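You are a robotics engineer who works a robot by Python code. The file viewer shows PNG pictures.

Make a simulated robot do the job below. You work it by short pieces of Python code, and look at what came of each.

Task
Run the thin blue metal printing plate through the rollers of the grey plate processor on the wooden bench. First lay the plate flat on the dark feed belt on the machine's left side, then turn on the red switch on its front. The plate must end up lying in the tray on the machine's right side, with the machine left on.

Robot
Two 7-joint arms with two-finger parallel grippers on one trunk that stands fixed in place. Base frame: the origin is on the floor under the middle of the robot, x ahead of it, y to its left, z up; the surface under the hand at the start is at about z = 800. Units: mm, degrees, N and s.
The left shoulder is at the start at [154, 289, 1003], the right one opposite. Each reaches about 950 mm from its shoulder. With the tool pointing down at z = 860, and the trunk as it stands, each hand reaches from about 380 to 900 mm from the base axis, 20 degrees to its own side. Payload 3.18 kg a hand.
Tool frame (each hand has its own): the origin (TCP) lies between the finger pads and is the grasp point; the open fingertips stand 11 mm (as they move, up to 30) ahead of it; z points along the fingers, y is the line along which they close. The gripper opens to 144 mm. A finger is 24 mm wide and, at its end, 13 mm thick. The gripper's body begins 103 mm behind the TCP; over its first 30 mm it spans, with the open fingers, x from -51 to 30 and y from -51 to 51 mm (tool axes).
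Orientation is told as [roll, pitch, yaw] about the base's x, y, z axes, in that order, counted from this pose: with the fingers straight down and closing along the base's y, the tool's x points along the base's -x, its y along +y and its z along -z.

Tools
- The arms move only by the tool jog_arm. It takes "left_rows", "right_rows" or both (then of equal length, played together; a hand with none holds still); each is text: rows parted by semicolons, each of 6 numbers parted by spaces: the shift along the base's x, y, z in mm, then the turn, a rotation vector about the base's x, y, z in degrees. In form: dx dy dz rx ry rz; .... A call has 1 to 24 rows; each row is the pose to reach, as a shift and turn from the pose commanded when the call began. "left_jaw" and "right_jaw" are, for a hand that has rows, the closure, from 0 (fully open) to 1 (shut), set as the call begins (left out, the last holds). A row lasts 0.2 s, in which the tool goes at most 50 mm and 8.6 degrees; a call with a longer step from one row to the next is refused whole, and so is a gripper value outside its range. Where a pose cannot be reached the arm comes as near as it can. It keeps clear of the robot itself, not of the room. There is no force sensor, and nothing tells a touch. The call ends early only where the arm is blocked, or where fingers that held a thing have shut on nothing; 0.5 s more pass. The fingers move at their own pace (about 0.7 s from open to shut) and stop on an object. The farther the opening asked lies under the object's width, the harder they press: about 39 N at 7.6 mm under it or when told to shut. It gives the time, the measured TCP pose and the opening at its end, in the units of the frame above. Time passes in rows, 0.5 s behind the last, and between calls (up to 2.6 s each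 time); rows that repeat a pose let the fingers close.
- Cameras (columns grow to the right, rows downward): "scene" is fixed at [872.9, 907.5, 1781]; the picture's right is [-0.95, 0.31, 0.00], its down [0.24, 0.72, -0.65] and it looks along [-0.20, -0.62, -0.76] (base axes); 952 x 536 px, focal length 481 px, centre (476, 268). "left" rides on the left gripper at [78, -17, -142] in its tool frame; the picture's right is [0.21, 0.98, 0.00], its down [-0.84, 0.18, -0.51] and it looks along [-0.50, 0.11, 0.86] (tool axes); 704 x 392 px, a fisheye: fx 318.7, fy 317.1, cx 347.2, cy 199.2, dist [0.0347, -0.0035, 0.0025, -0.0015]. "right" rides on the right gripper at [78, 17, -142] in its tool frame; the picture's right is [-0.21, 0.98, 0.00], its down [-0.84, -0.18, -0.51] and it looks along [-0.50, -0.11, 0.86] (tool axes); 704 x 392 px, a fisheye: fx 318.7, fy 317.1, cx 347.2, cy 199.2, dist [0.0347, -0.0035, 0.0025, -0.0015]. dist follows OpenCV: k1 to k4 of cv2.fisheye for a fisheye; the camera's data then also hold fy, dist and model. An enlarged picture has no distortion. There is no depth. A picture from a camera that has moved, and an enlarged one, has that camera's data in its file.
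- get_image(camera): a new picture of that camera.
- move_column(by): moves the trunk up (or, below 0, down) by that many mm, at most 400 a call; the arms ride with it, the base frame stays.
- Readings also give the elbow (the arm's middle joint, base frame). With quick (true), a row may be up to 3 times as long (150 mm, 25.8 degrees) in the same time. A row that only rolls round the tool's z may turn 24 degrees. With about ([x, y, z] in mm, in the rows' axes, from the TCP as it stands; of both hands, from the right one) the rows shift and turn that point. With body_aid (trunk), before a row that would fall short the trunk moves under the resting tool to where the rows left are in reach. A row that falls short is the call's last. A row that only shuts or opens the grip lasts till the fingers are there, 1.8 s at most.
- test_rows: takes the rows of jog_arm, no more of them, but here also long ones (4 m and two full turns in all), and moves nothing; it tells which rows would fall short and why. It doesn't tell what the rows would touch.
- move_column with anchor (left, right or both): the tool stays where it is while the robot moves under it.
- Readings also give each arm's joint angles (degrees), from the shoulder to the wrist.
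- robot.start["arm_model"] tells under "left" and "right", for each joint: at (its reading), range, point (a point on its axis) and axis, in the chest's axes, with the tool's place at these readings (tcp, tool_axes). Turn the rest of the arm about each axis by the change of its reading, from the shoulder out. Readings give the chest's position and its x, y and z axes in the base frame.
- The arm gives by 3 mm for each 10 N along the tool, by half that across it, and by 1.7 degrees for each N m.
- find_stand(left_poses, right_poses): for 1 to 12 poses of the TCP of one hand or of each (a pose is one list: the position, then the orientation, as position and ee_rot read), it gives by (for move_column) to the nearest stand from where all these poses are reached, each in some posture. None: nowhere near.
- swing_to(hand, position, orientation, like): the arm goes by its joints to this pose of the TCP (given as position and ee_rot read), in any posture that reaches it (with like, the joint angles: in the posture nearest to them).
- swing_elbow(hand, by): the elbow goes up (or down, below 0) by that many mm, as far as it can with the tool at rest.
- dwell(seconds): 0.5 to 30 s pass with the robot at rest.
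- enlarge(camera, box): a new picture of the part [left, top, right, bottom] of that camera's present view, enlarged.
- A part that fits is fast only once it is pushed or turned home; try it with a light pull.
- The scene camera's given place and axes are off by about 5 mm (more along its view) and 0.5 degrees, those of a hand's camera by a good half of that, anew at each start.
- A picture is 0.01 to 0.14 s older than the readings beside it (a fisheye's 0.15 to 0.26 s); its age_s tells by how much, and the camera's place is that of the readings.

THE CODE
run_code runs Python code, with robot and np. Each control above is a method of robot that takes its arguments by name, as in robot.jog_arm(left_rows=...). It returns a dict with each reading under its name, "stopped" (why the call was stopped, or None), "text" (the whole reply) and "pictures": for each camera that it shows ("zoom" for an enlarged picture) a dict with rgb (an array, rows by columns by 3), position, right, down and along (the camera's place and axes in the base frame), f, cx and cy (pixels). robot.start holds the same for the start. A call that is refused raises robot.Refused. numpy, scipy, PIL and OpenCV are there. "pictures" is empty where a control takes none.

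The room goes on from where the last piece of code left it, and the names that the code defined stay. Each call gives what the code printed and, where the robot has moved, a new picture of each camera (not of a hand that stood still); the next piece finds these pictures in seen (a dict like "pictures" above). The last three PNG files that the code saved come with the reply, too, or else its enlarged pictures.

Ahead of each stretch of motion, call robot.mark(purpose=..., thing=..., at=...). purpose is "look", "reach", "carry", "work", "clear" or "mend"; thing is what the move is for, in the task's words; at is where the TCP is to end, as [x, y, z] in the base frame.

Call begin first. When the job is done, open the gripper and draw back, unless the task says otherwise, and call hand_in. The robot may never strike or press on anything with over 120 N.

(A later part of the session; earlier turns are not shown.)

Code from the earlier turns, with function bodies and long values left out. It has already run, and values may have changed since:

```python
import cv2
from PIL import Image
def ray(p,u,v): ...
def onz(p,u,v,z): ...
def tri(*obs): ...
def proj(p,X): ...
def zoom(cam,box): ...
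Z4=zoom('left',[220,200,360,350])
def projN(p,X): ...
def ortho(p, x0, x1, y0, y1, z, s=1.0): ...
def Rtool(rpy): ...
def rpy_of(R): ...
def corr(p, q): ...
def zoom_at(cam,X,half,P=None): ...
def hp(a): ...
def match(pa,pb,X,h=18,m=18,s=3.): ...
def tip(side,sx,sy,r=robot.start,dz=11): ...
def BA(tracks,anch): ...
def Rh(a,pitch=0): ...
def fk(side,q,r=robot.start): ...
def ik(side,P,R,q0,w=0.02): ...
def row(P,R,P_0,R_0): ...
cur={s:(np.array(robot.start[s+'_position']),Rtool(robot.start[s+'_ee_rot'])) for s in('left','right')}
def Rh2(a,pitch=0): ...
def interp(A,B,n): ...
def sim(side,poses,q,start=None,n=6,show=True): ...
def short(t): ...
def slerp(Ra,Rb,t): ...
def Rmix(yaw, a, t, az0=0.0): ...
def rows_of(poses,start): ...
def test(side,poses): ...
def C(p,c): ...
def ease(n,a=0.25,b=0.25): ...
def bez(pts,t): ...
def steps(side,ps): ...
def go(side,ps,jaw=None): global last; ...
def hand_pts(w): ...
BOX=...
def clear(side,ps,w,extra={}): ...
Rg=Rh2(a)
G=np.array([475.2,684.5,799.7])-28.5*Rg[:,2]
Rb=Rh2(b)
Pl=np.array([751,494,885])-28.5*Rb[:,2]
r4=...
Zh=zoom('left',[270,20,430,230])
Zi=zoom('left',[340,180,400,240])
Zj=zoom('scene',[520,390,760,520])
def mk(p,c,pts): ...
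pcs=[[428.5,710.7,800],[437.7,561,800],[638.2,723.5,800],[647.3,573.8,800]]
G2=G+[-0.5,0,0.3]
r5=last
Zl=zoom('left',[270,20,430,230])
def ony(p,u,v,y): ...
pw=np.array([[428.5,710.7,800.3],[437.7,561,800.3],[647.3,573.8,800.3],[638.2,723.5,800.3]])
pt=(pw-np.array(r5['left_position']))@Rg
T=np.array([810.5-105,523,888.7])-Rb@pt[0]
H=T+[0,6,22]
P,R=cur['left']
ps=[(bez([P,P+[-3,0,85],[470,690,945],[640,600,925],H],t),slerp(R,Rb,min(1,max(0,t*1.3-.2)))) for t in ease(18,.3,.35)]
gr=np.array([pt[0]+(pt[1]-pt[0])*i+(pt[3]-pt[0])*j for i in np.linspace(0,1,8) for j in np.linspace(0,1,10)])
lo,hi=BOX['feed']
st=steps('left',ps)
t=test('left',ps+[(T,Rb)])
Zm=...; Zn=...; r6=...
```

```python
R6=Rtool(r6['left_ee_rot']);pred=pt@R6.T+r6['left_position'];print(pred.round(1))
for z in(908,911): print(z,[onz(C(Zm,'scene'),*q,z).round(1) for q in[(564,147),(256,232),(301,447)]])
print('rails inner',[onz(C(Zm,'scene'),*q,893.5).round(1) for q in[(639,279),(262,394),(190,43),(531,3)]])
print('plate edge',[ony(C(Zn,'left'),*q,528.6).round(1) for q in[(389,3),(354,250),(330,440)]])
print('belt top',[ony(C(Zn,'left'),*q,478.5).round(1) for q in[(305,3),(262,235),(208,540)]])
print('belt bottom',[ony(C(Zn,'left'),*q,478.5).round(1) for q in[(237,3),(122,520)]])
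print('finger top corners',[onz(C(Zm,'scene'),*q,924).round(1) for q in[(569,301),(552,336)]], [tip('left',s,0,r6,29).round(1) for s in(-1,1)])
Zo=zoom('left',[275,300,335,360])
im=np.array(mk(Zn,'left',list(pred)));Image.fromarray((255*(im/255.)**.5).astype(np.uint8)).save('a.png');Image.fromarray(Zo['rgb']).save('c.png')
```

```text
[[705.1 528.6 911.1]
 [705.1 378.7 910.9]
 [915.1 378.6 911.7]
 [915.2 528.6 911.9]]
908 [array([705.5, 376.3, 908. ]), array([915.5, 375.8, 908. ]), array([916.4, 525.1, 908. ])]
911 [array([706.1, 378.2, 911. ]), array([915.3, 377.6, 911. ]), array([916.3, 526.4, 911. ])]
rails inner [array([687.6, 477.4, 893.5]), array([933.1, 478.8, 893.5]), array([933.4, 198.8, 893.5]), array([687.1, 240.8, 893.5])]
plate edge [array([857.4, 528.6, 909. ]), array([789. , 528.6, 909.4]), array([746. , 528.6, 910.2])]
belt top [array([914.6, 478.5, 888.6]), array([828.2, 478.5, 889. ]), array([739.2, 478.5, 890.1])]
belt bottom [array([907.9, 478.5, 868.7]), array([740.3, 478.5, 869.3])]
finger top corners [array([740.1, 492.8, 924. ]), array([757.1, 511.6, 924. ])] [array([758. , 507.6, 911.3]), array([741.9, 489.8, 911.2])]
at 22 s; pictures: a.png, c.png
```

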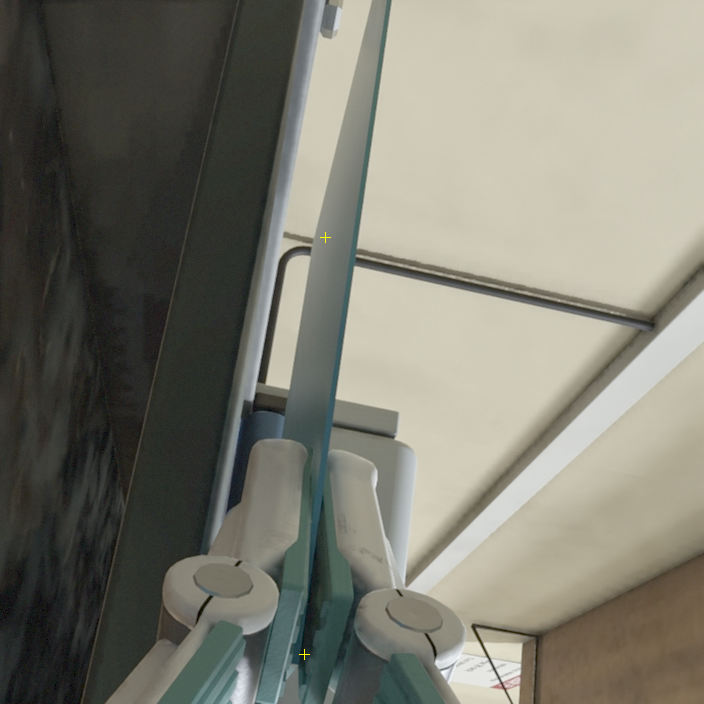

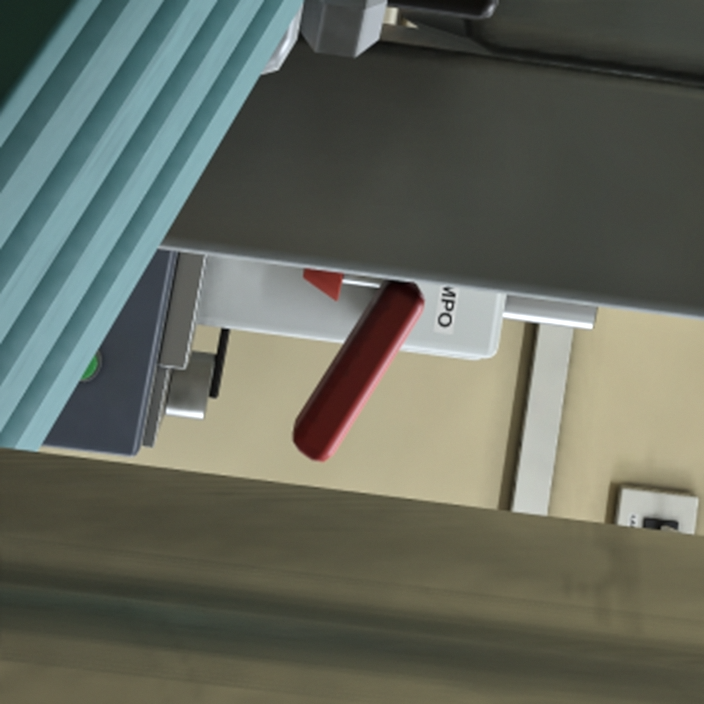

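```python
P,R=cur['left'];T2=np.array([728.8,512.8,889.0])
ps=[(P+(T2-P)*t,R) for t in ease(5,.3,.6)]
go('left',ps);r7=last
Zm=zoom('scene',[340,290,560,460]);Zn=zoom('left',[280,60,420,220])
Image.fromarray(Zm['rgb']).save('a.png');Image.fromarray((255*(Zn['rgb']/255.)**.5).astype(np.uint8)).save('c.png')
```

```text
stopped None cmd [728.8 512.8 889. ] [  90.    0. -132.]
time_s: 23.2
left_position: [728.5, 513.0, 890.4]
left_ee_rot: [90.1, 0.2, -132.1]
left_width: 1.4
left_joint angles: [136.2, 83.0, -125.9, 83.9, 10.9, 54.1, -43.2]
left_elbow: [224.9, 645.5, 1000.8]
left joints allow a turn about the tool's z of: [130.0, -220.0]
trunk travel left (down, up): [-93.0, 277.0]
chest position: [137.1, 0.1, 1012.5]
chest axes: [[0.8598, 0.0001, -0.5106], [0.0, 1.0, 0.0001], [0.5106, -0.0001, 0.8598]]
at 23 s; pictures: scene, left, a.png, c.png
```

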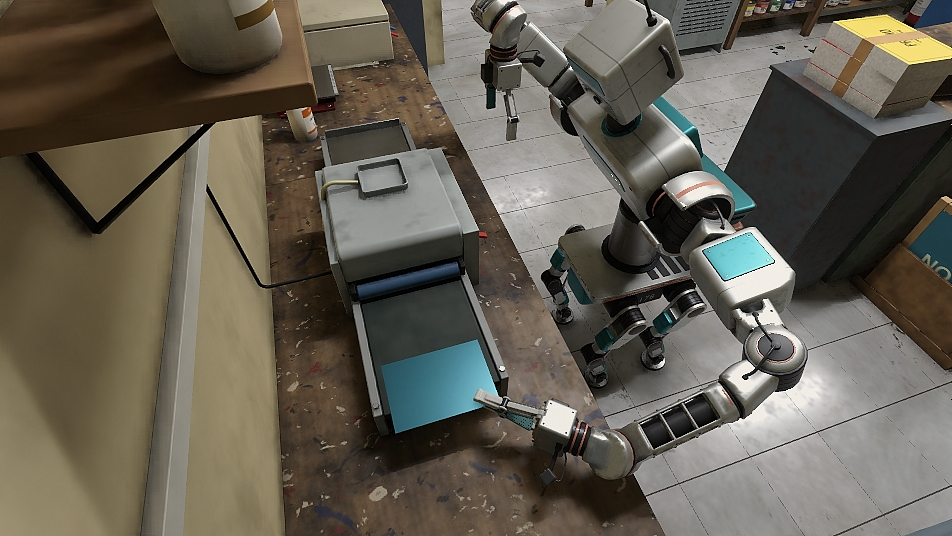

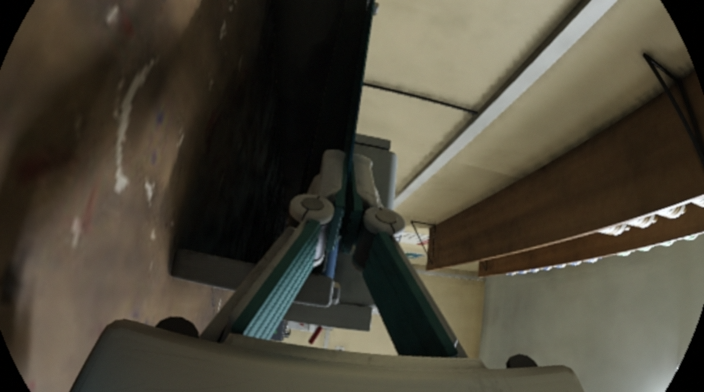

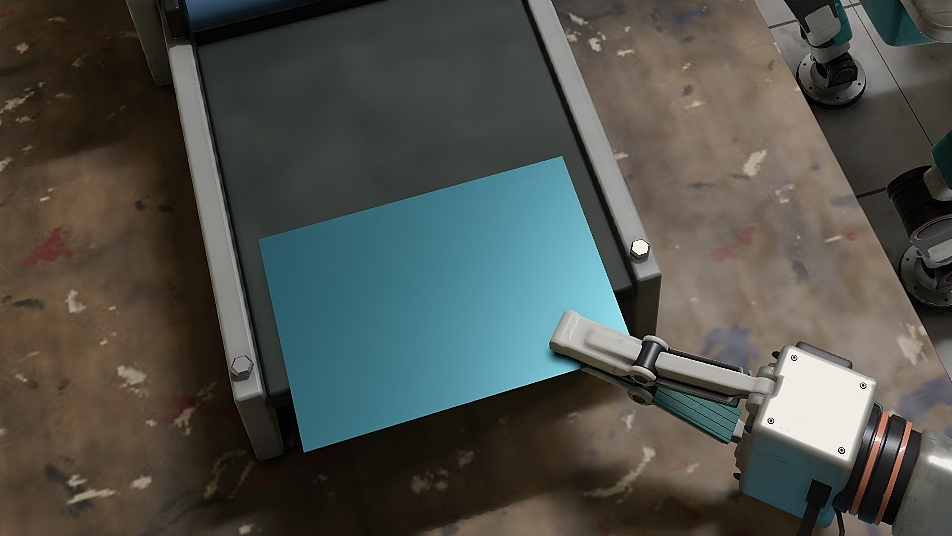

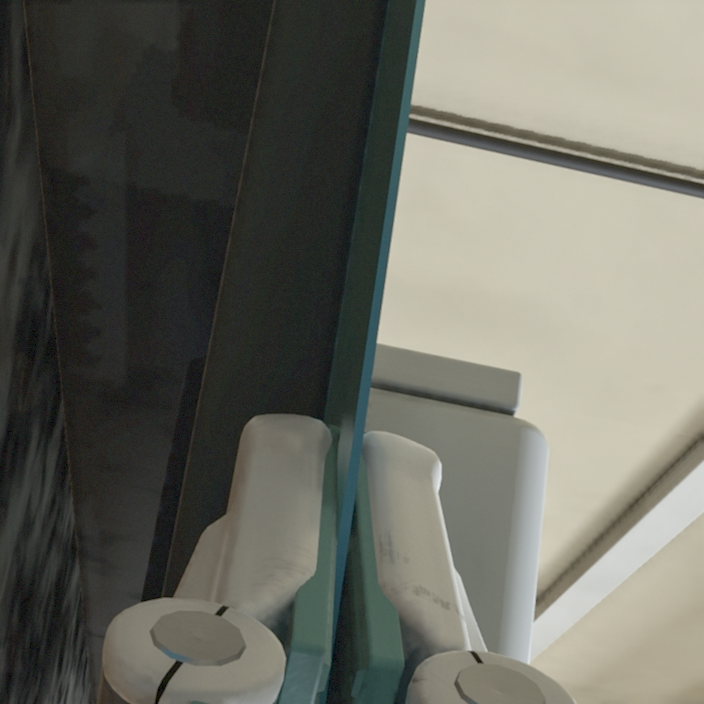

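```python
P,R=cur['left']
wp=np.array([P,[735,521,889.3],[748,537,889.5],[764,553,889.5],[780,563,891],[791,566,898],[795.5,563,903.5],[796.5,560,905]])
ps=[(w,R) for w in wp[1:]]
t=test('left',ps+[([796.5,508,905],R)]);print(t,clear('left',ps,20))
if t.startswith('every'):
    robot.mark(purpose='clear',thing='blue printing plate',at=[float(v) for v in P])
    go('left',[cur['left']],0.86)
    if last['left_width']>15:
        robot.mark(purpose='reach',thing='blue printing plate',at=[796.5,560,905])
        go('left',ps)
r8=last
Zm=zoom('scene',[340,290,560,460]);Zn=zoom('left',[280,90,420,250])
Image.fromarray(Zm['rgb']).save('a.png');Image.fromarray((255*(Zn['rgb']/255.)**.5).astype(np.uint8)).save('c.png')
```

```text
every row is in reach {'bench': 34.8, 'mach': 332.0, 'feed': 12.0}
stopped None cmd [728.8 512.8 889. ] [  90.    0. -132.]
time_s: 24.0
left_position: [727.7, 511.3, 888.8]
left_ee_rot: [89.8, -0.1, -132.0]
left_width: 19.9
left_joint angles: [136.4, 83.1, -125.9, 84.1, 10.3, 53.6, -42.3]
left_elbow: [224.9, 647.0, 1003.3]
left joints allow a turn about the tool's z of: [130.0, -220.0]
trunk travel left (down, up): [-93.0, 277.0]
chest position: [137.1, 0.2, 1012.4]
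chest axes: [[0.8597, 0.0, -0.5109], [0.0, 1.0, 0.0], [0.5109, 0.0, 0.8597]]
stopped None cmd [796.5 560.  905. ] [  90.    0. -132.]
time_s: 26.0
left_position: [797.4, 559.5, 904.5]
left_ee_rot: [89.8, -0.1, -132.0]
left_width: 19.9
left_joint angles: [130.1, 69.5, -123.7, 59.1, 9.8, 68.4, -41.5]
left_elbow: [306.1, 621.9, 1012.5]
left joints allow a turn about the tool's z of: [140.0, -220.0]
trunk travel left (down, up): [-93.0, 277.0]
chest position: [137.2, 0.2, 1012.4]
chest axes: [[0.8596, 0.0, -0.5109], [0.0, 1.0, 0.0], [0.5109, 0.0, 0.8596]]
at 26 s; pictures: scene, left, a.png, c.png
```

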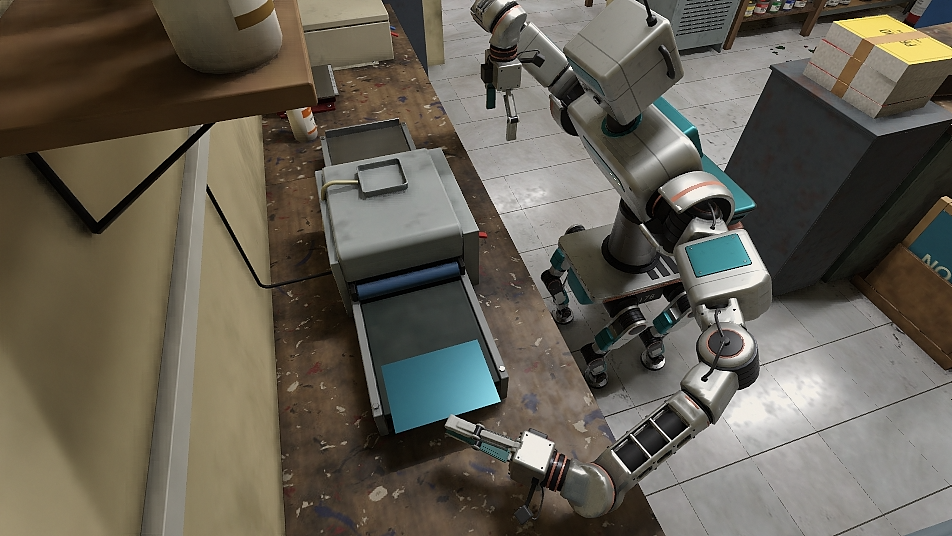

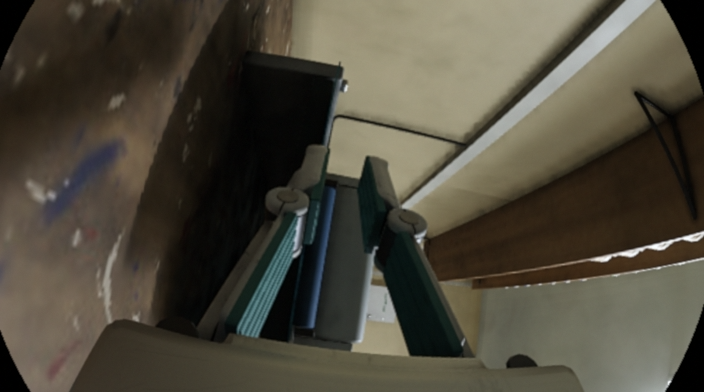

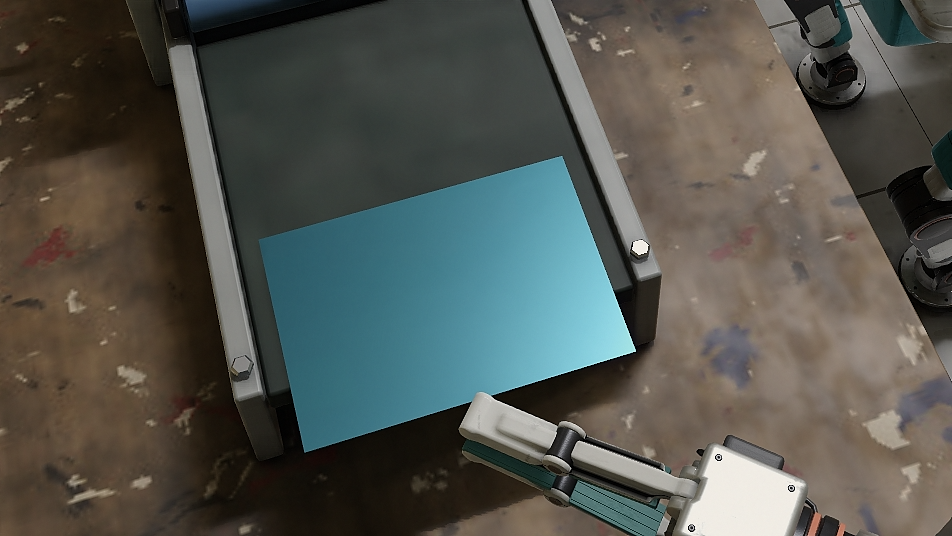

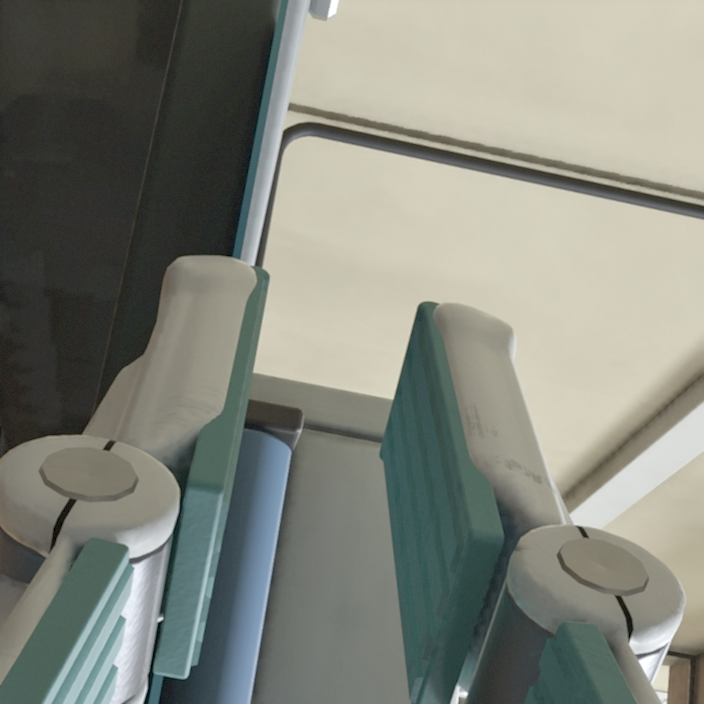

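```python
print([onz(C(Zm,'scene'),*q,890.5).round(1) for q in[(562,156),(259,239),(304,452),(636,352)]])
P,R=cur['left'];E=np.array([795.8,509,905.3])
ps=[(P+(E-P)*t,R) for t in ease(8,.3,.45)]
robot.mark(purpose='work',thing='blue printing plate',at=[float(v) for v in E])
go('left',ps);r9=last
Zm=zoom('scene',[340,290,560,460]);Zn=zoom('left',[280,90,420,250])
Image.fromarray(Zm['rgb']).save('a.png');Image.fromarray((255*(Zn['rgb']/255.)**.5).astype(np.uint8)).save('c.png')
```

```text
[array([705.6, 372.2, 890.5]), array([915.4, 370.9, 890.5]), array([916.1, 521. , 890.5]), array([705.9, 522.6, 890.5])]
stopped None cmd [795.8 509.  905.3] [  90.    0. -132.]
time_s: 27.9
left_position: [795.2, 509.5, 906.0]
left_ee_rot: [89.8, -0.1, -132.0]
left_width: 19.9
left_joint angles: [131.0, 72.3, -121.0, 71.5, 12.7, 56.3, -40.5]
left_elbow: [290.2, 628.4, 1011.5]
left joints allow a turn about the tool's z of: [140.0, -220.0]
trunk travel left (down, up): [-93.0, 277.0]
chest position: [137.2, 0.2, 1012.4]
chest axes: [[0.8596, 0.0, -0.511], [0.0, 1.0, 0.0], [0.511, 0.0, 0.8596]]
at 28 s; pictures: scene, left, a.png, c.png
```

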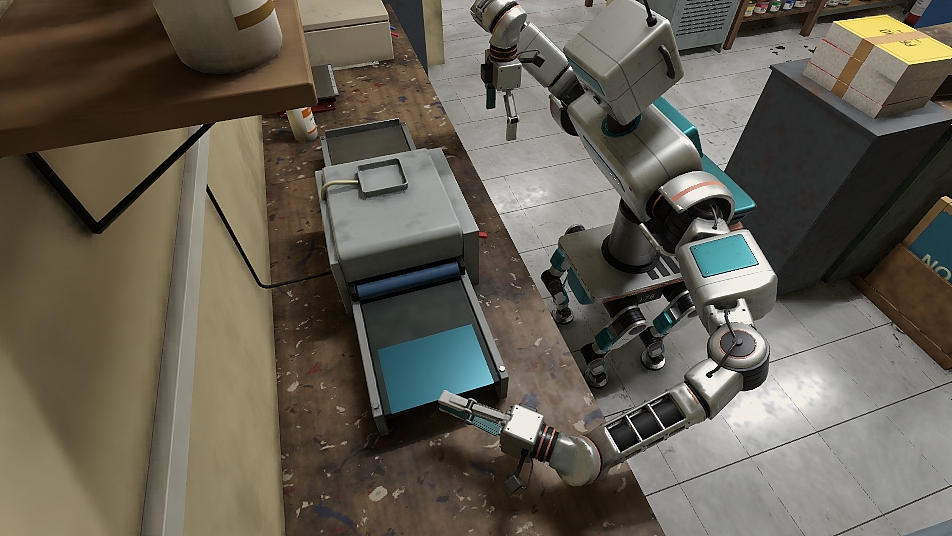

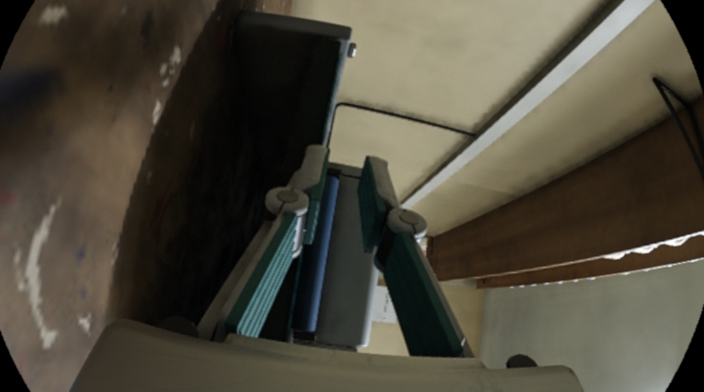

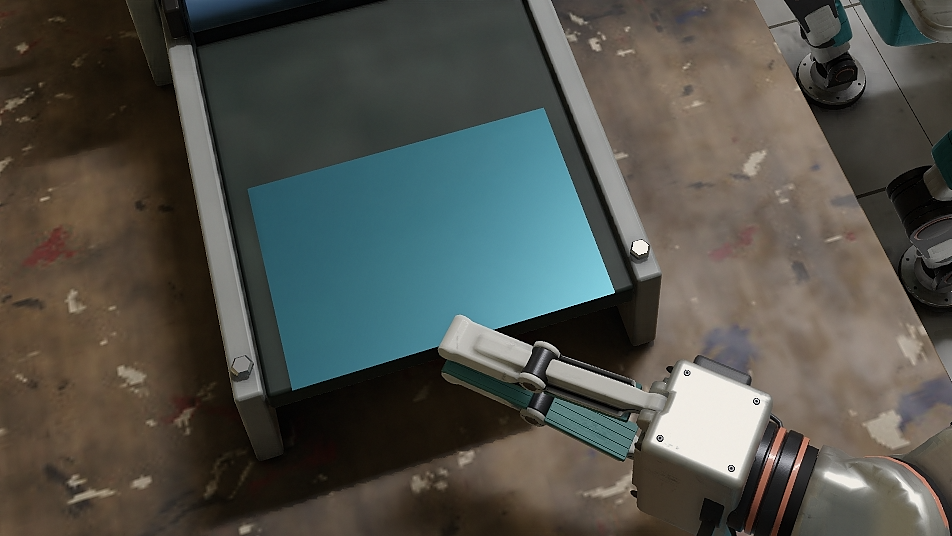

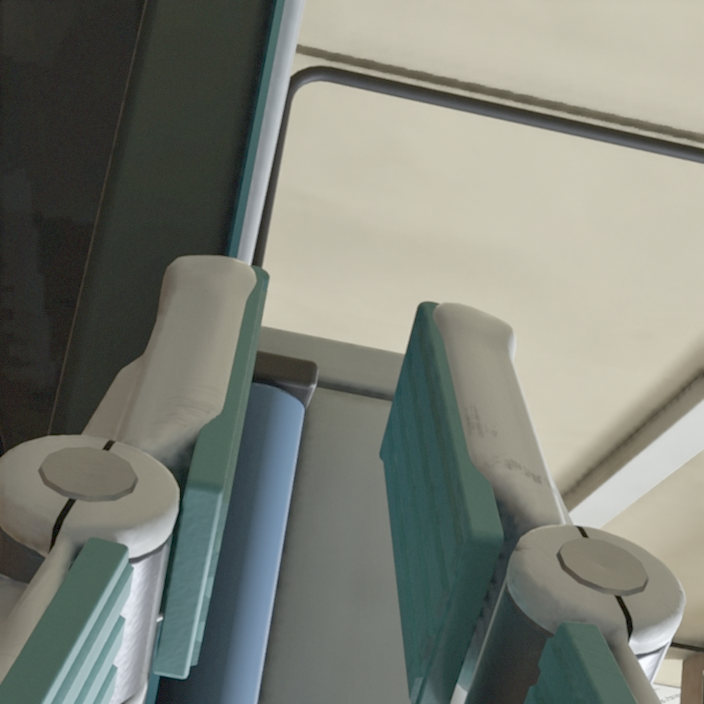

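```python
print([onz(C(Zm,'scene'),*q,890.5).round(1) for q in[(543,108),(248,189),(291,390),(615,292)]])
L=lambda p:C(p,'left')
print('tip',tri((L(Z4),269,174),(L(Zo),309,449),(L(Zi),289,385)))
print('base',tri((L(Z4),254,274),(L(Zo),407,291),(L(Zi),344,293)))
print('side',[ony(L(Zo),*q,100).round(1) for q in[(296,443),(326,459),(391,283),(424,298)]])
print('width',[onz(L(Z4),*q,915).round(1) for q in[(244,178),(294,183)]])
for b2 in(-30,-42,-55):
    Rs=Rh2(b2);S=np.array([603,97,886.])-22*Rs[:,2]
    P,R=cur['left']
    ps=[(bez([P,[770,570,905],[540,640,900],[545,400,895],[540,200,886],S],t),slerp(R,Rs,t)) for t in ease(20,.2,.3)]
    print(b2,S.round(1),steps('left',ps),clear('left',ps[1:],20),test('left',ps+[(S+[0,0,55],Rs),(S+[-90,60,55],Rs)]))
    sim('left',[ps[7],ps[10],ps[13],ps[-1],(S+[0,0,55],Rs)],r9['left_joint angles'])
```

```text
[array([706.2, 330.5, 890.5]), array([915.4, 331. , 890.5]), array([915.9, 480.3, 890.5]), array([704.8, 479.9, 890.5])]
tip (array([590.5,  99.7, 914.2]), [0.8, 2.9, 2.5])
base (array([622.1, 100.9, 927.9]), [0.8, 2.9, 2.5])
side [array([591.4, 100. , 908.6]), array([589.3, 100. , 914.9]), array([622.2, 100. , 921.7]), array([620.2, 100. , 928.7])]
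width [array([594.3,  91.8, 915. ]), array([592.9, 108. , 915. ])]
-30 [583.9 108.  886. ] (np.float64(54.02364614058642), np.float64(0.8000000000000035)) {'bench': 35.5, 'mach': 15.1, 'feed': 10.3} left hand would fall short: row 13, 14, 15, 16, 17, 18, 19, 20, 21, 22 (row 13: joint 4 at its end (1 is at the shoulder); short by 27.0 mm and 1.0 degrees; the last pose is in reach with the trunk moved by 150.0 mm; with body_aid the robot looks for a place from which the rows are in reach)
   [621. 517. 899.] [ 132.  105. -116.  105.   -1.   43.  -33.] err 0.0 elbow [ 94. 648. 977.] wrist [421. 669. 899.]
   [565. 395. 894.] [ 138.  114. -124.  132.    9.   18.  -36.] err 0.0 elbow [ 40. 632. 950.] wrist [359. 538. 894.]
   [557. 236. 889.] [ 142.   88. -145.  142.   93.   37. -136.] err 30.7 elbow [194. 652. 992.] wrist [377. 401. 860.]
   [584. 108. 886.] [ 137.   39. -145.  142.  106.   96. -170.] err 36.2 elbow [ 446.  502. 1063.] wrist [394. 245. 851.]
   [584. 108. 941.] [ 146.   42. -145.  142.  111.   85. -161.] err 47.6 elbow [ 420.  519. 1104.] wrist [418. 256. 892.]
-42 [586.7 111.7 886. ] (np.float64(53.7148662420341), np.float64(6.431211895561469e-18)) {'bench': 35.5, 'mach': 14.0, 'feed': 10.2} left hand would fall short: row 14, 15, 16, 17, 18, 19, 20, 21, 22 (row 14: joint 4 at its end (1 is at the shoulder); short by 10.0 mm and 0.0 degrees; the last pose is in reach with the trunk moved by 100.0 mm; with body_aid the robot looks for a place from which the rows are in reach)
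   [621. 517. 899.] [ 133.  102. -117.  100.   -5.   51.  -33.] err 0.0 elbow [109. 651. 979.] wrist [435. 685. 899.]
   [566. 395. 894.] [ 134.  111. -120.  127.    1.   30.  -33.] err 0.0 elbow [ 58. 639. 964.] wrist [379. 563. 894.]
   [558. 237. 889.] [ 148.   93. -145.  142.   90.   21. -122.] err 9.7 elbow [166. 654. 981.] wrist [383. 415. 881.]
   [587. 112. 886.] [ 142.   52. -144.  142.  111.   65. -156.] err 14.6 elbow [ 388.  563. 1067.] wrist [413. 286. 876.]
   [587. 112. 941.] [ 154.   54. -145.  142.  116.   54. -146.] err 23.6 elbow [ 359.  574. 1106.] wrist [432. 297. 927.]
-55 [590.4 115.  886. ] (np.float64(53.437301135916044), np.float64(0.8666666666666717)) {'bench': 34.6, 'mach': 13.6, 'feed': 10.1} left hand would fall short: row 22 (row 22: joint 4 at its end (1 is at the shoulder); short by 77.0 mm and 0.0 degrees; the last pose is in reach with the trunk moved by 50.0 mm; with body_aid the robot looks for a place from which the rows are in reach)
   [621. 517. 899.] [ 135.   99. -118.   95.   -9.   60.  -34.] err 0.0 elbow [127. 653. 982.] wrist [451. 701. 899.]
   [566. 395. 894.] [ 133.  107. -119.  120.   -5.   42.  -32.] err 0.0 elbow [ 81. 646. 971.] wrist [404. 587. 894.]
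   [559. 238. 889.] [ 153.   94. -145.  137.   45.   17.  -73.] err 0.0 elbow [164. 654. 979.] wrist [406. 437. 889.]
   [590. 115. 886.] [ 141.   61. -138.  137.  103.   39. -134.] err 0.0 elbow [ 344.  598. 1049.] wrist [446. 321. 886.]
   [590. 115. 941.] [ 151.   63. -138.  140.  113.   33. -133.] err 0.0 elbow [ 324.  604. 1078.] wrist [446. 321. 941.]
at 28 s; pictures: scene
```

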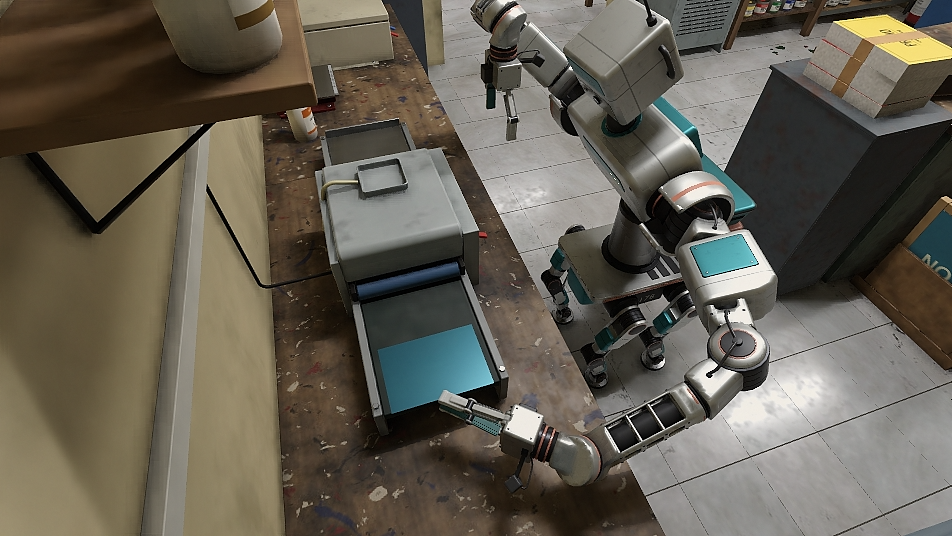

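```python
def arc(pts,ts):
    u=np.linspace(0,1,300);X=np.array([bez(pts,t) for t in u]);s=np.r_[0,np.cumsum(np.linalg.norm(np.diff(X,axis=0),axis=1))];s/=s[-1]
    return [bez(pts,np.interp(t,s,u)) for t in ts]
for b2 in(-68,-63):
    Rs=Rh2(b2);S=np.array([596,91,887.])-29*Rs[:,2]
    P,R=cur['left'];ts=ease(20,.2,.35)
    ps=[(X,slerp(R,Rs,min(1,t*1.3))) for X,t in zip(arc([P,[765,570,905],[560,620,900],[560,400,895],[560,200,887],S],ts),ts)]
    print(b2,S.round(1),steps('left',ps),clear('left',ps[2:],0),[clear('left',ps[:k],0)['feed'] for k in (1,2)],test('left',ps+[(S+[0,0,36],Rs),(S+[-35,70,30],Rs),(S+[-50,150,60],Rs)]))
    H_=hand_pts(0);lo,hi=BOX['feed'];print([int(np.linalg.norm(np.maximum(0,np.maximum(lo-(H_@R_.T+P_),(H_@R_.T+P_)-hi)),axis=1).min()) for P_,R_ in ps])
    sim('left',[ps[7],ps[10],ps[13],ps[-1],(S+[0,0,36],Rs)],r9['left_joint angles'])
```

```text
-68 [585.1 117.9 887. ] (np.float64(41.095273820949956), np.float64(2.331034482758625)) {'bench': 32.5, 'mach': 23.5, 'feed': 17.1} [4.4, 4.4] every row is in reach
[4, 15, 29, 38, 35, 20, 22, 43, 58, 68, 70, 60, 55, 52, 50, 47, 44, 41, 38, 38]
   [602. 462. 897.] [ 135.   98. -119.  100.  -11.   64.  -35.] err 0.0 elbow [135. 653. 983.] wrist [461. 670. 897.]
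   [573. 342. 893.] [ 134.   96. -121.  116.   -6.   51.  -36.] err 0.0 elbow [147. 654. 985.] wrist [459. 566. 893.]
   [570. 222. 889.] [ 131.   84. -122.  125.   13.   36.  -47.] err 0.0 elbow [ 223.  648. 1000.] wrist [476. 455. 889.]
   [585. 118. 887.] [ 115.   69. -105.  128.   45.   19.  -70.] err 0.0 elbow [309. 619. 980.] wrist [491. 351. 887.]
   [585. 118. 923.] [ 122.   70. -106.  130.   45.   16.  -64.] err 0.0 elbow [305. 622. 998.] wrist [491. 351. 923.]
-63 [582.8 116.8 887. ] (np.float64(41.157727779793895), np.float64(1.8827586206896592)) {'bench': 32.5, 'mach': 23.9, 'feed': 17.4} [4.4, 4.4] every row is in reach
[4, 15, 29, 38, 35, 20, 22, 43, 57, 67, 73, 74, 69, 68, 65, 63, 60, 57, 55, 54]
   [601. 461. 897.] [ 134.  100. -118.  102.  -10.   60.  -34.] err 0.0 elbow [125. 653. 981.] wrist [451. 663. 897.]
   [573. 342. 893.] [ 134.   98. -121.  119.   -4.   45.  -35.] err 0.0 elbow [132. 653. 982.] wrist [443. 557. 893.]
   [569. 222. 889.] [ 132.   86. -124.  129.   22.   29.  -53.] err 0.0 elbow [210. 650. 997.] wrist [456. 445. 889.]
   [583. 117. 887.] [ 112.   70. -103.  133.   77.   16. -101.] err 0.0 elbow [303. 621. 974.] wrist [469. 340. 887.]
   [583. 117. 923.] [ 116.   72. -101.  135.   83.   11. -100.] err 0.0 elbow [298. 625. 986.] wrist [469. 340. 923.]
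at 28 s; pictures: scene
```

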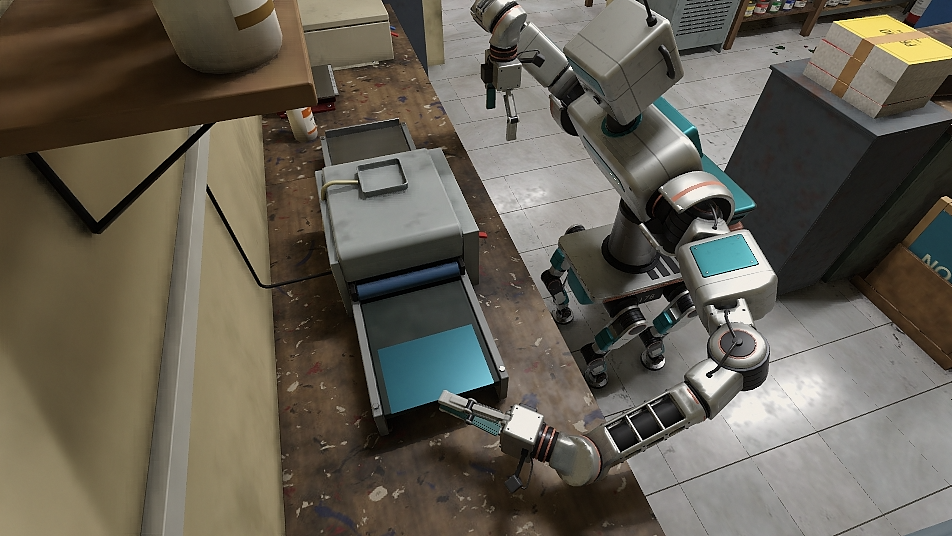

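```python
Rs=Rh2(-68);S=np.array([596,92,887.])-29*Rs[:,2]
P,R=cur['left'];ts=ease(20,.12,.35)
ps=[(X,slerp(R,Rs,min(1,t*1.3))) for X,t in zip(arc([P,[775,580,905],[545,640,900],[555,400,895],[560,200,887],S],ts),ts)]
st=steps('left',ps);t=test('left',ps+[(S+[0,0,36],Rs)]);print(st,t,clear('left',ps[1:],0))
print([int(np.linalg.norm(np.maximum(0,np.maximum(lo-(H_@R_.T+P_),(H_@R_.T+P_)-hi)),axis=1).min()) for P_,R_ in ps])
if t.startswith('every') and st[0]<50:
    robot.mark(purpose='reach',thing='red switch',at=[float(v) for v in S.round(1)])
    go('left',ps,1.0);r10=last
    Zp=zoom('left',[290,90,430,230]);Zq=zoom('scene',[340,200,600,440])
```

```text
(np.float64(40.08702470428431), np.float64(2.209150326797392)) every row is in reach {'bench': 32.5, 'mach': 23.5, 'feed': 26.0}
[7, 25, 43, 47, 36, 30, 37, 54, 66, 74, 70, 62, 56, 54, 51, 47, 44, 41, 38, 38]
stopped None cmd [585.1 118.9 887. ] [  90.    0. -158.]
time_s: 32.3
left_position: [584.9, 118.0, 889.1]
left_ee_rot: [89.9, 0.0, -158.1]
left_width: 0.0
left_joint angles: [114.6, 69.6, -104.6, 128.4, 44.1, 18.4, -68.8]
left_elbow: [308.3, 619.7, 979.4]
left joints allow a turn about the tool's z of: [210.0, -270.0]
trunk travel left (down, up): [-93.0, 277.0]
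chest position: [136.9, 0.2, 1013.5]
chest axes: [[0.8612, 0.0, -0.5083], [0.0, 1.0, 0.0], [0.5083, 0.0, 0.8612]]
at 32 s; pictures: scene, left, 228_zoom.png, 229_zoom.png
```

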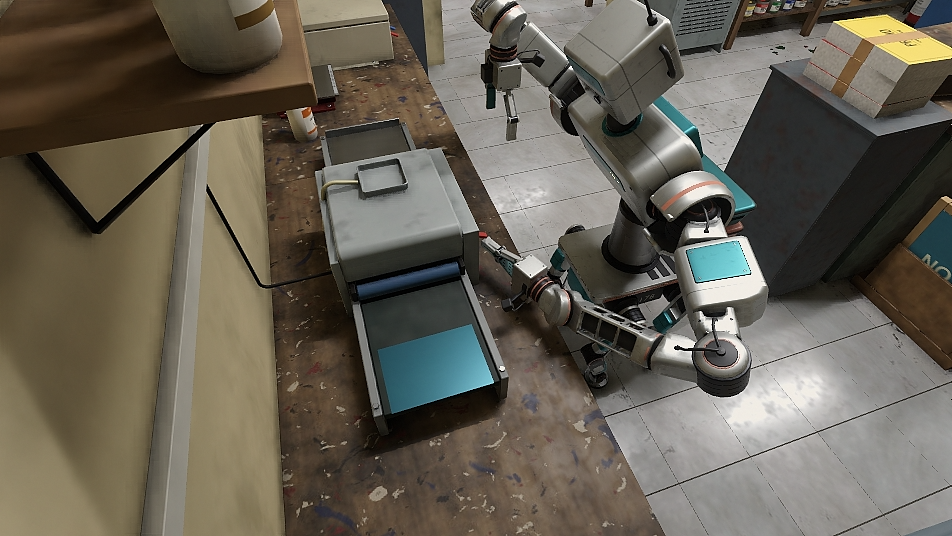

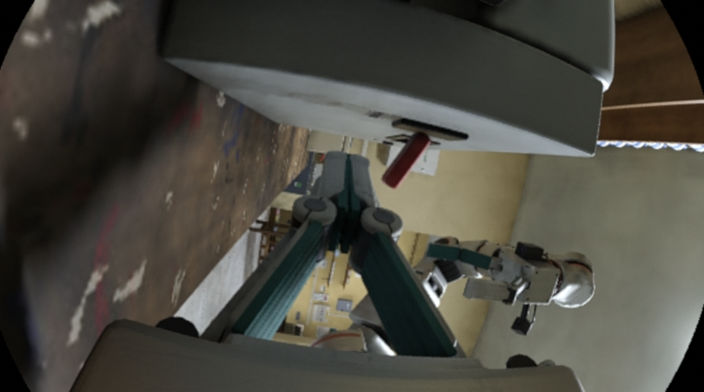

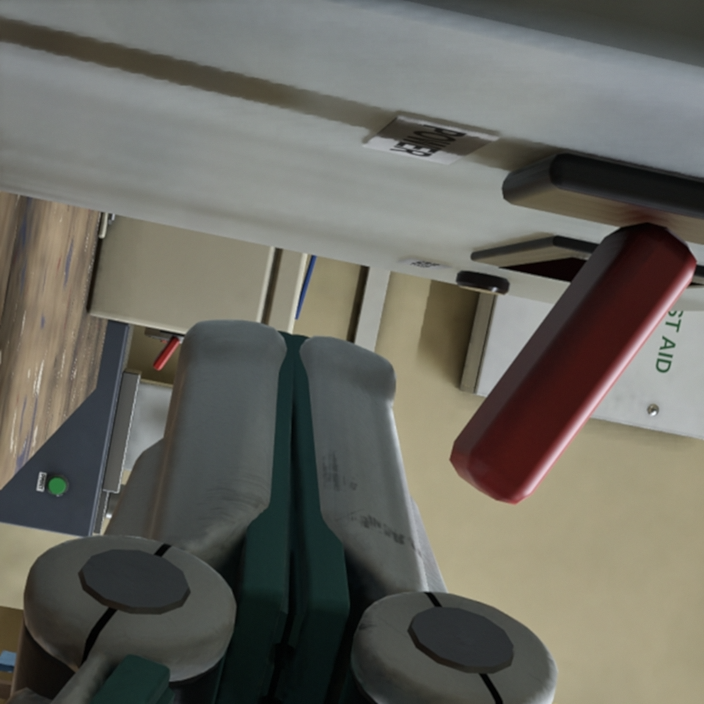

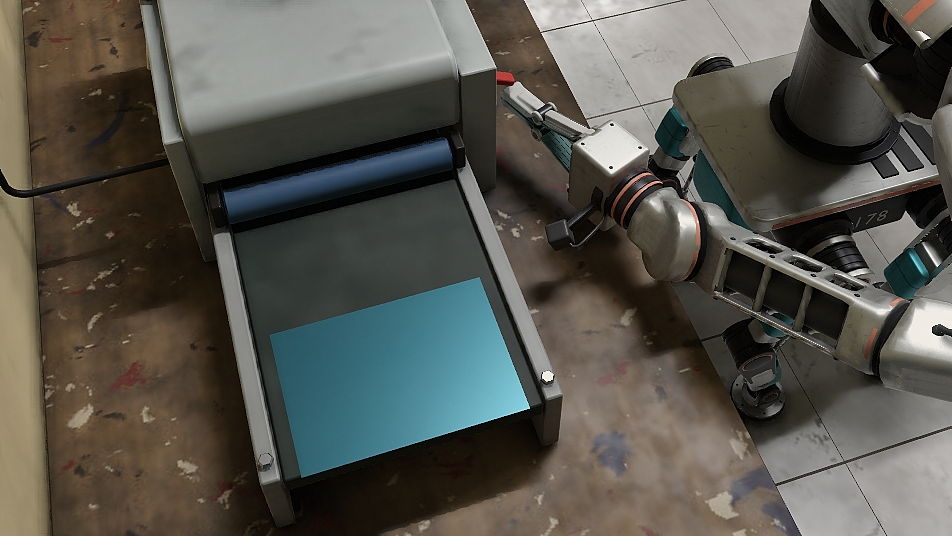

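```python
print([ony(L(Zp),*q,104).round(1) for q in[(451,460),(520,502),(620,228),(696,260)]])
P,R=cur['left'];E=P+[0,0,32]
ps=[(P+(E-P)*t,R) for t in ease(6,.3,.4)]
robot.mark(purpose='work',thing='red switch',at=[float(v) for v in E.round(1)])
go('left',ps);r11=last
Zp2=zoom('left',[290,90,430,230]);Zq=zoom('scene',[340,200,600,440])
```

```text
[array([594. , 104. , 908.6]), array([590.8, 104. , 917.6]), array([623.4, 104. , 922.1]), array([621.7, 104. , 931.6])]
stopped None cmd [585.1 118.9 919. ] [  90.    0. -158.]
time_s: 33.8
left_position: [585.1, 118.8, 918.0]
left_ee_rot: [89.9, 0.0, -158.0]
left_width: 0.0
left_joint angles: [120.2, 70.6, -105.4, 130.1, 43.0, 16.0, -62.1]
left_elbow: [304.9, 622.4, 994.6]
left joints allow a turn about the tool's z of: [210.0, -260.0]
trunk travel left (down, up): [-93.0, 277.0]
chest position: [137.0, 0.2, 1013.5]
chest axes: [[0.8611, 0.0, -0.5084], [0.0, 1.0, 0.0], [0.5084, 0.0, 0.8611]]
at 34 s; pictures: scene, left, 232_zoom.png, 233_zoom.png
```

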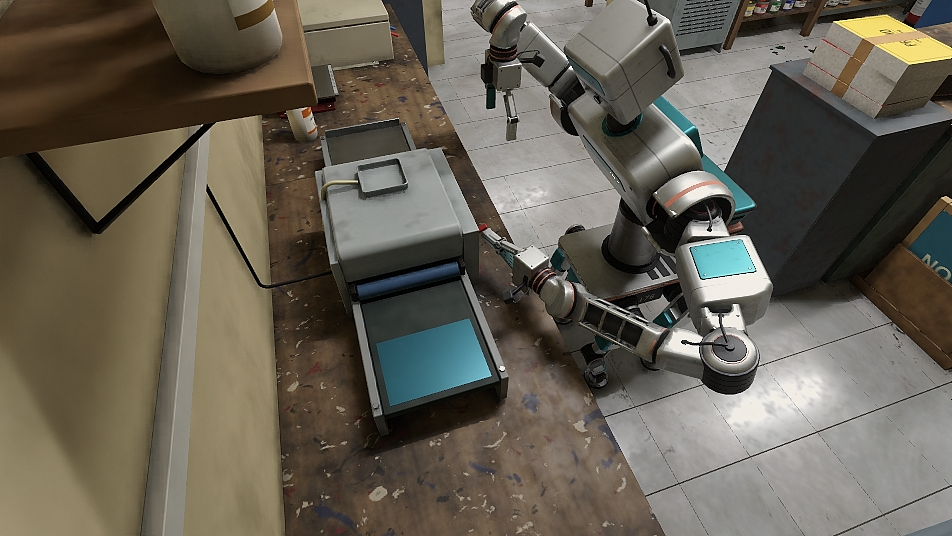

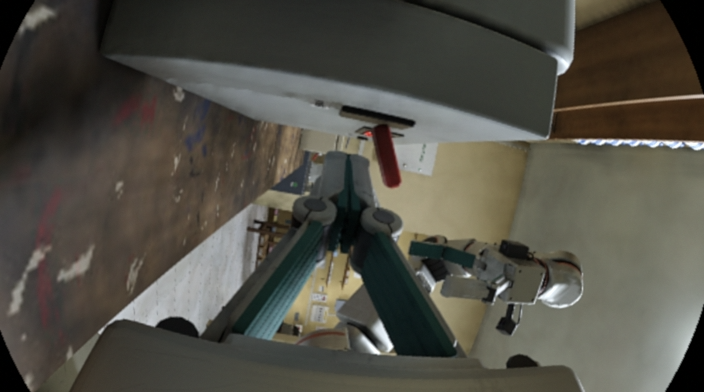

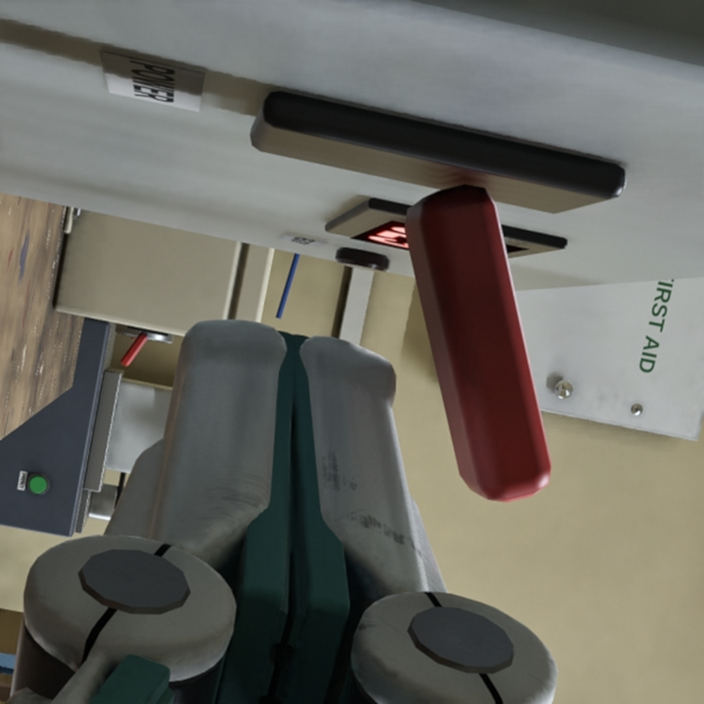

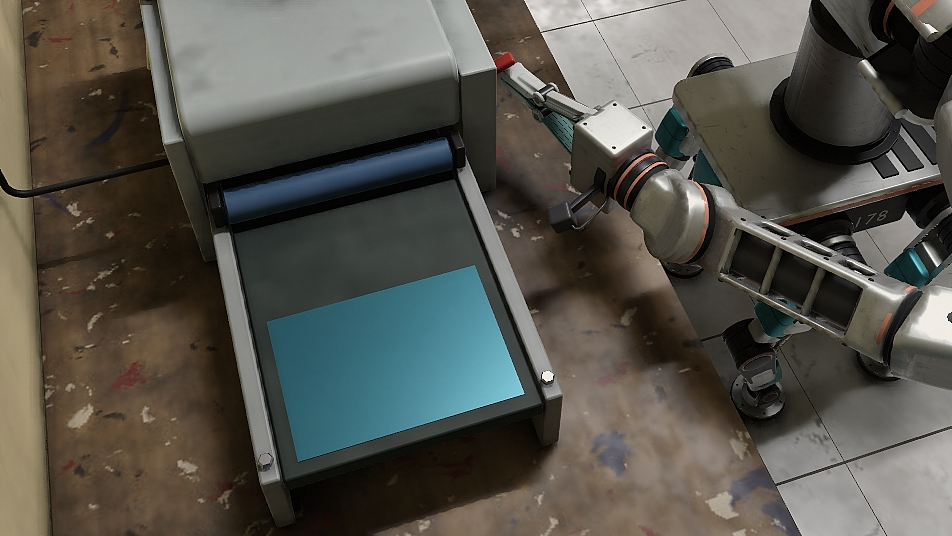

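```python
P,R=cur['left'];A=np.array([558,175,916.]);B=np.array([515,290,975.])
p1=[(P+(A-P)*t,R) for t in ease(4,.3,.3)];p2=[(A+(B-A)*t,R) for t in ease(6,.3,.4)]
t=test('left',p1+p2);print(t)
if t.startswith('every'):
    robot.mark(purpose='clear',thing='red switch',at=[float(v) for v in B])
    go('left',p1);print(clear('left',p2,144));go('left',p2,0.0)
    Zq=zoom('scene',[300,110,600,440])
```

```text
every row is in reach
stopped None cmd [558. 175. 916.] [  90.    0. -158.]
time_s: 38.0
left_position: [556.7, 175.7, 917.2]
left_ee_rot: [90.0, 0.0, -158.0]
left_width: 0.0
left_joint angles: [130.0, 81.2, -116.8, 132.2, 22.7, 24.3, -47.7]
left_elbow: [237.1, 644.2, 1001.4]
left joints allow a turn about the tool's z of: [200.0, -230.0]
trunk travel left (down, up): [-93.0, 277.0]
chest position: [136.9, 0.2, 1013.5]
chest axes: [[0.8612, 0.0, -0.5083], [0.0, 1.0, 0.0], [0.5083, 0.0, 0.8612]]
{'bench': 24.7, 'mach': 53.7, 'feed': 68.2}
stopped None cmd [515. 290. 975.] [  90.    0. -158.]
time_s: 39.8
left_position: [514.3, 289.7, 976.2]
left_ee_rot: [89.9, 0.1, -158.1]
left_width: 144.1
left_joint angles: [139.0, 102.9, -110.6, 129.6, -17.9, 47.3, -11.5]
left_elbow: [107.3, 651.2, 975.0]
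left joints allow a turn about the tool's z of: [170.0, -200.0]
trunk travel left (down, up): [-93.0, 277.0]
chest position: [137.2, 0.2, 1013.0]
chest axes: [[0.8602, 0.0001, -0.5099], [-0.0001, 1.0, 0.0], [0.5099, 0.0, 0.8602]]
at 40 s; pictures: scene, left, 238_zoom.png
```

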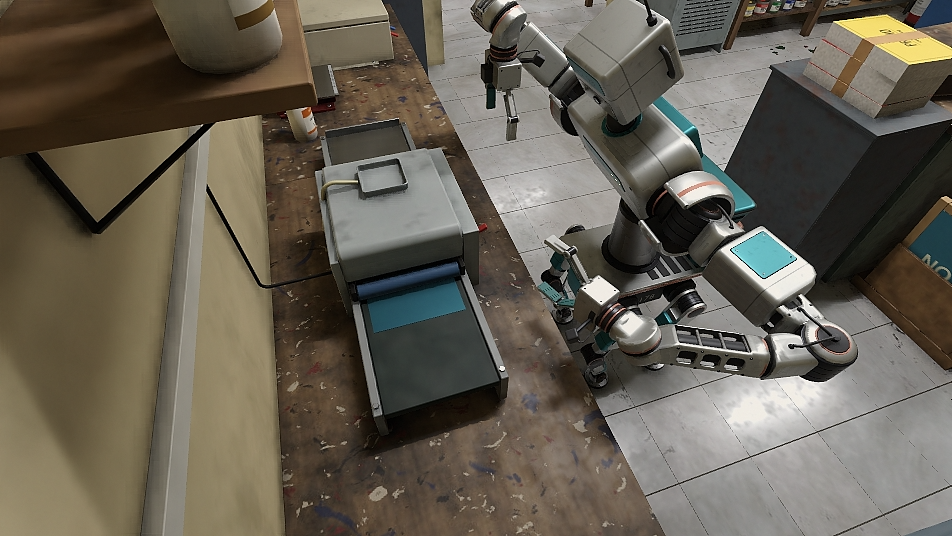

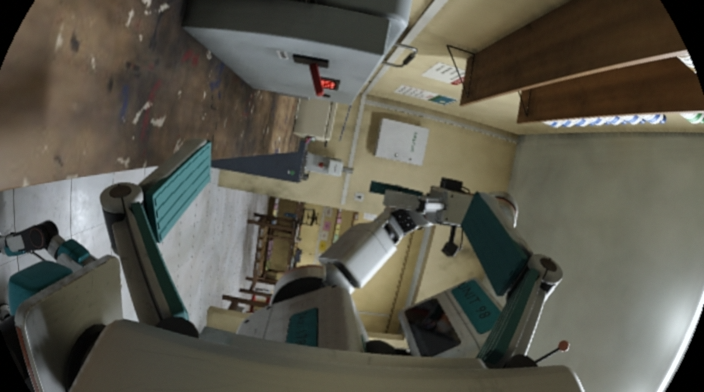

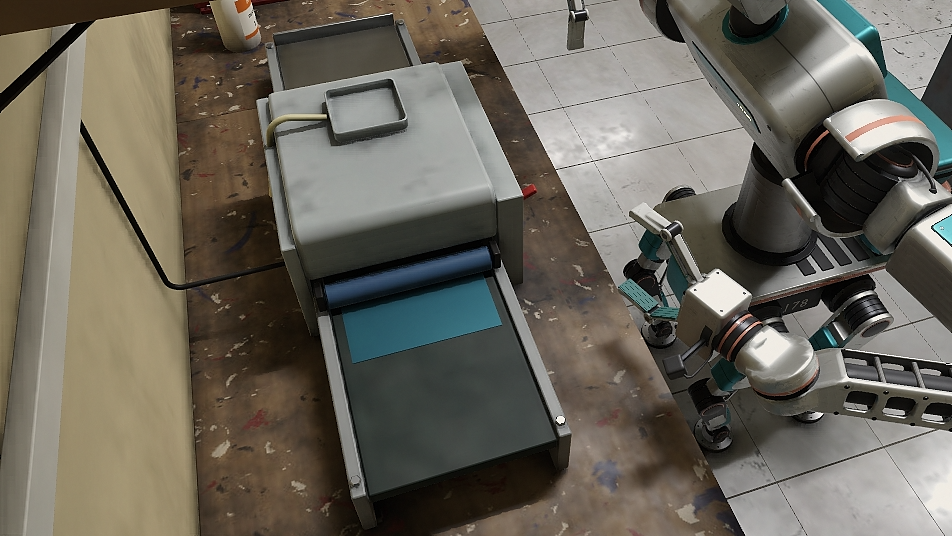

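```python
r=robot.dwell(seconds=19);print(r['time_s'])
a_=robot.get_image(camera='right')['pictures']['right'];Zt=zoom('scene',[300,100,460,190]);Zu=zoom('right',[150,190,370,350])
Image.fromarray(a_['rgb']).save('a.png');Image.fromarray(Zt['rgb']).save('b2.png');Image.fromarray(Zu['rgb']).save('c.png')
```

```text
61.5
at 62 s; pictures: scene, a.png, b2.png, c.png
```

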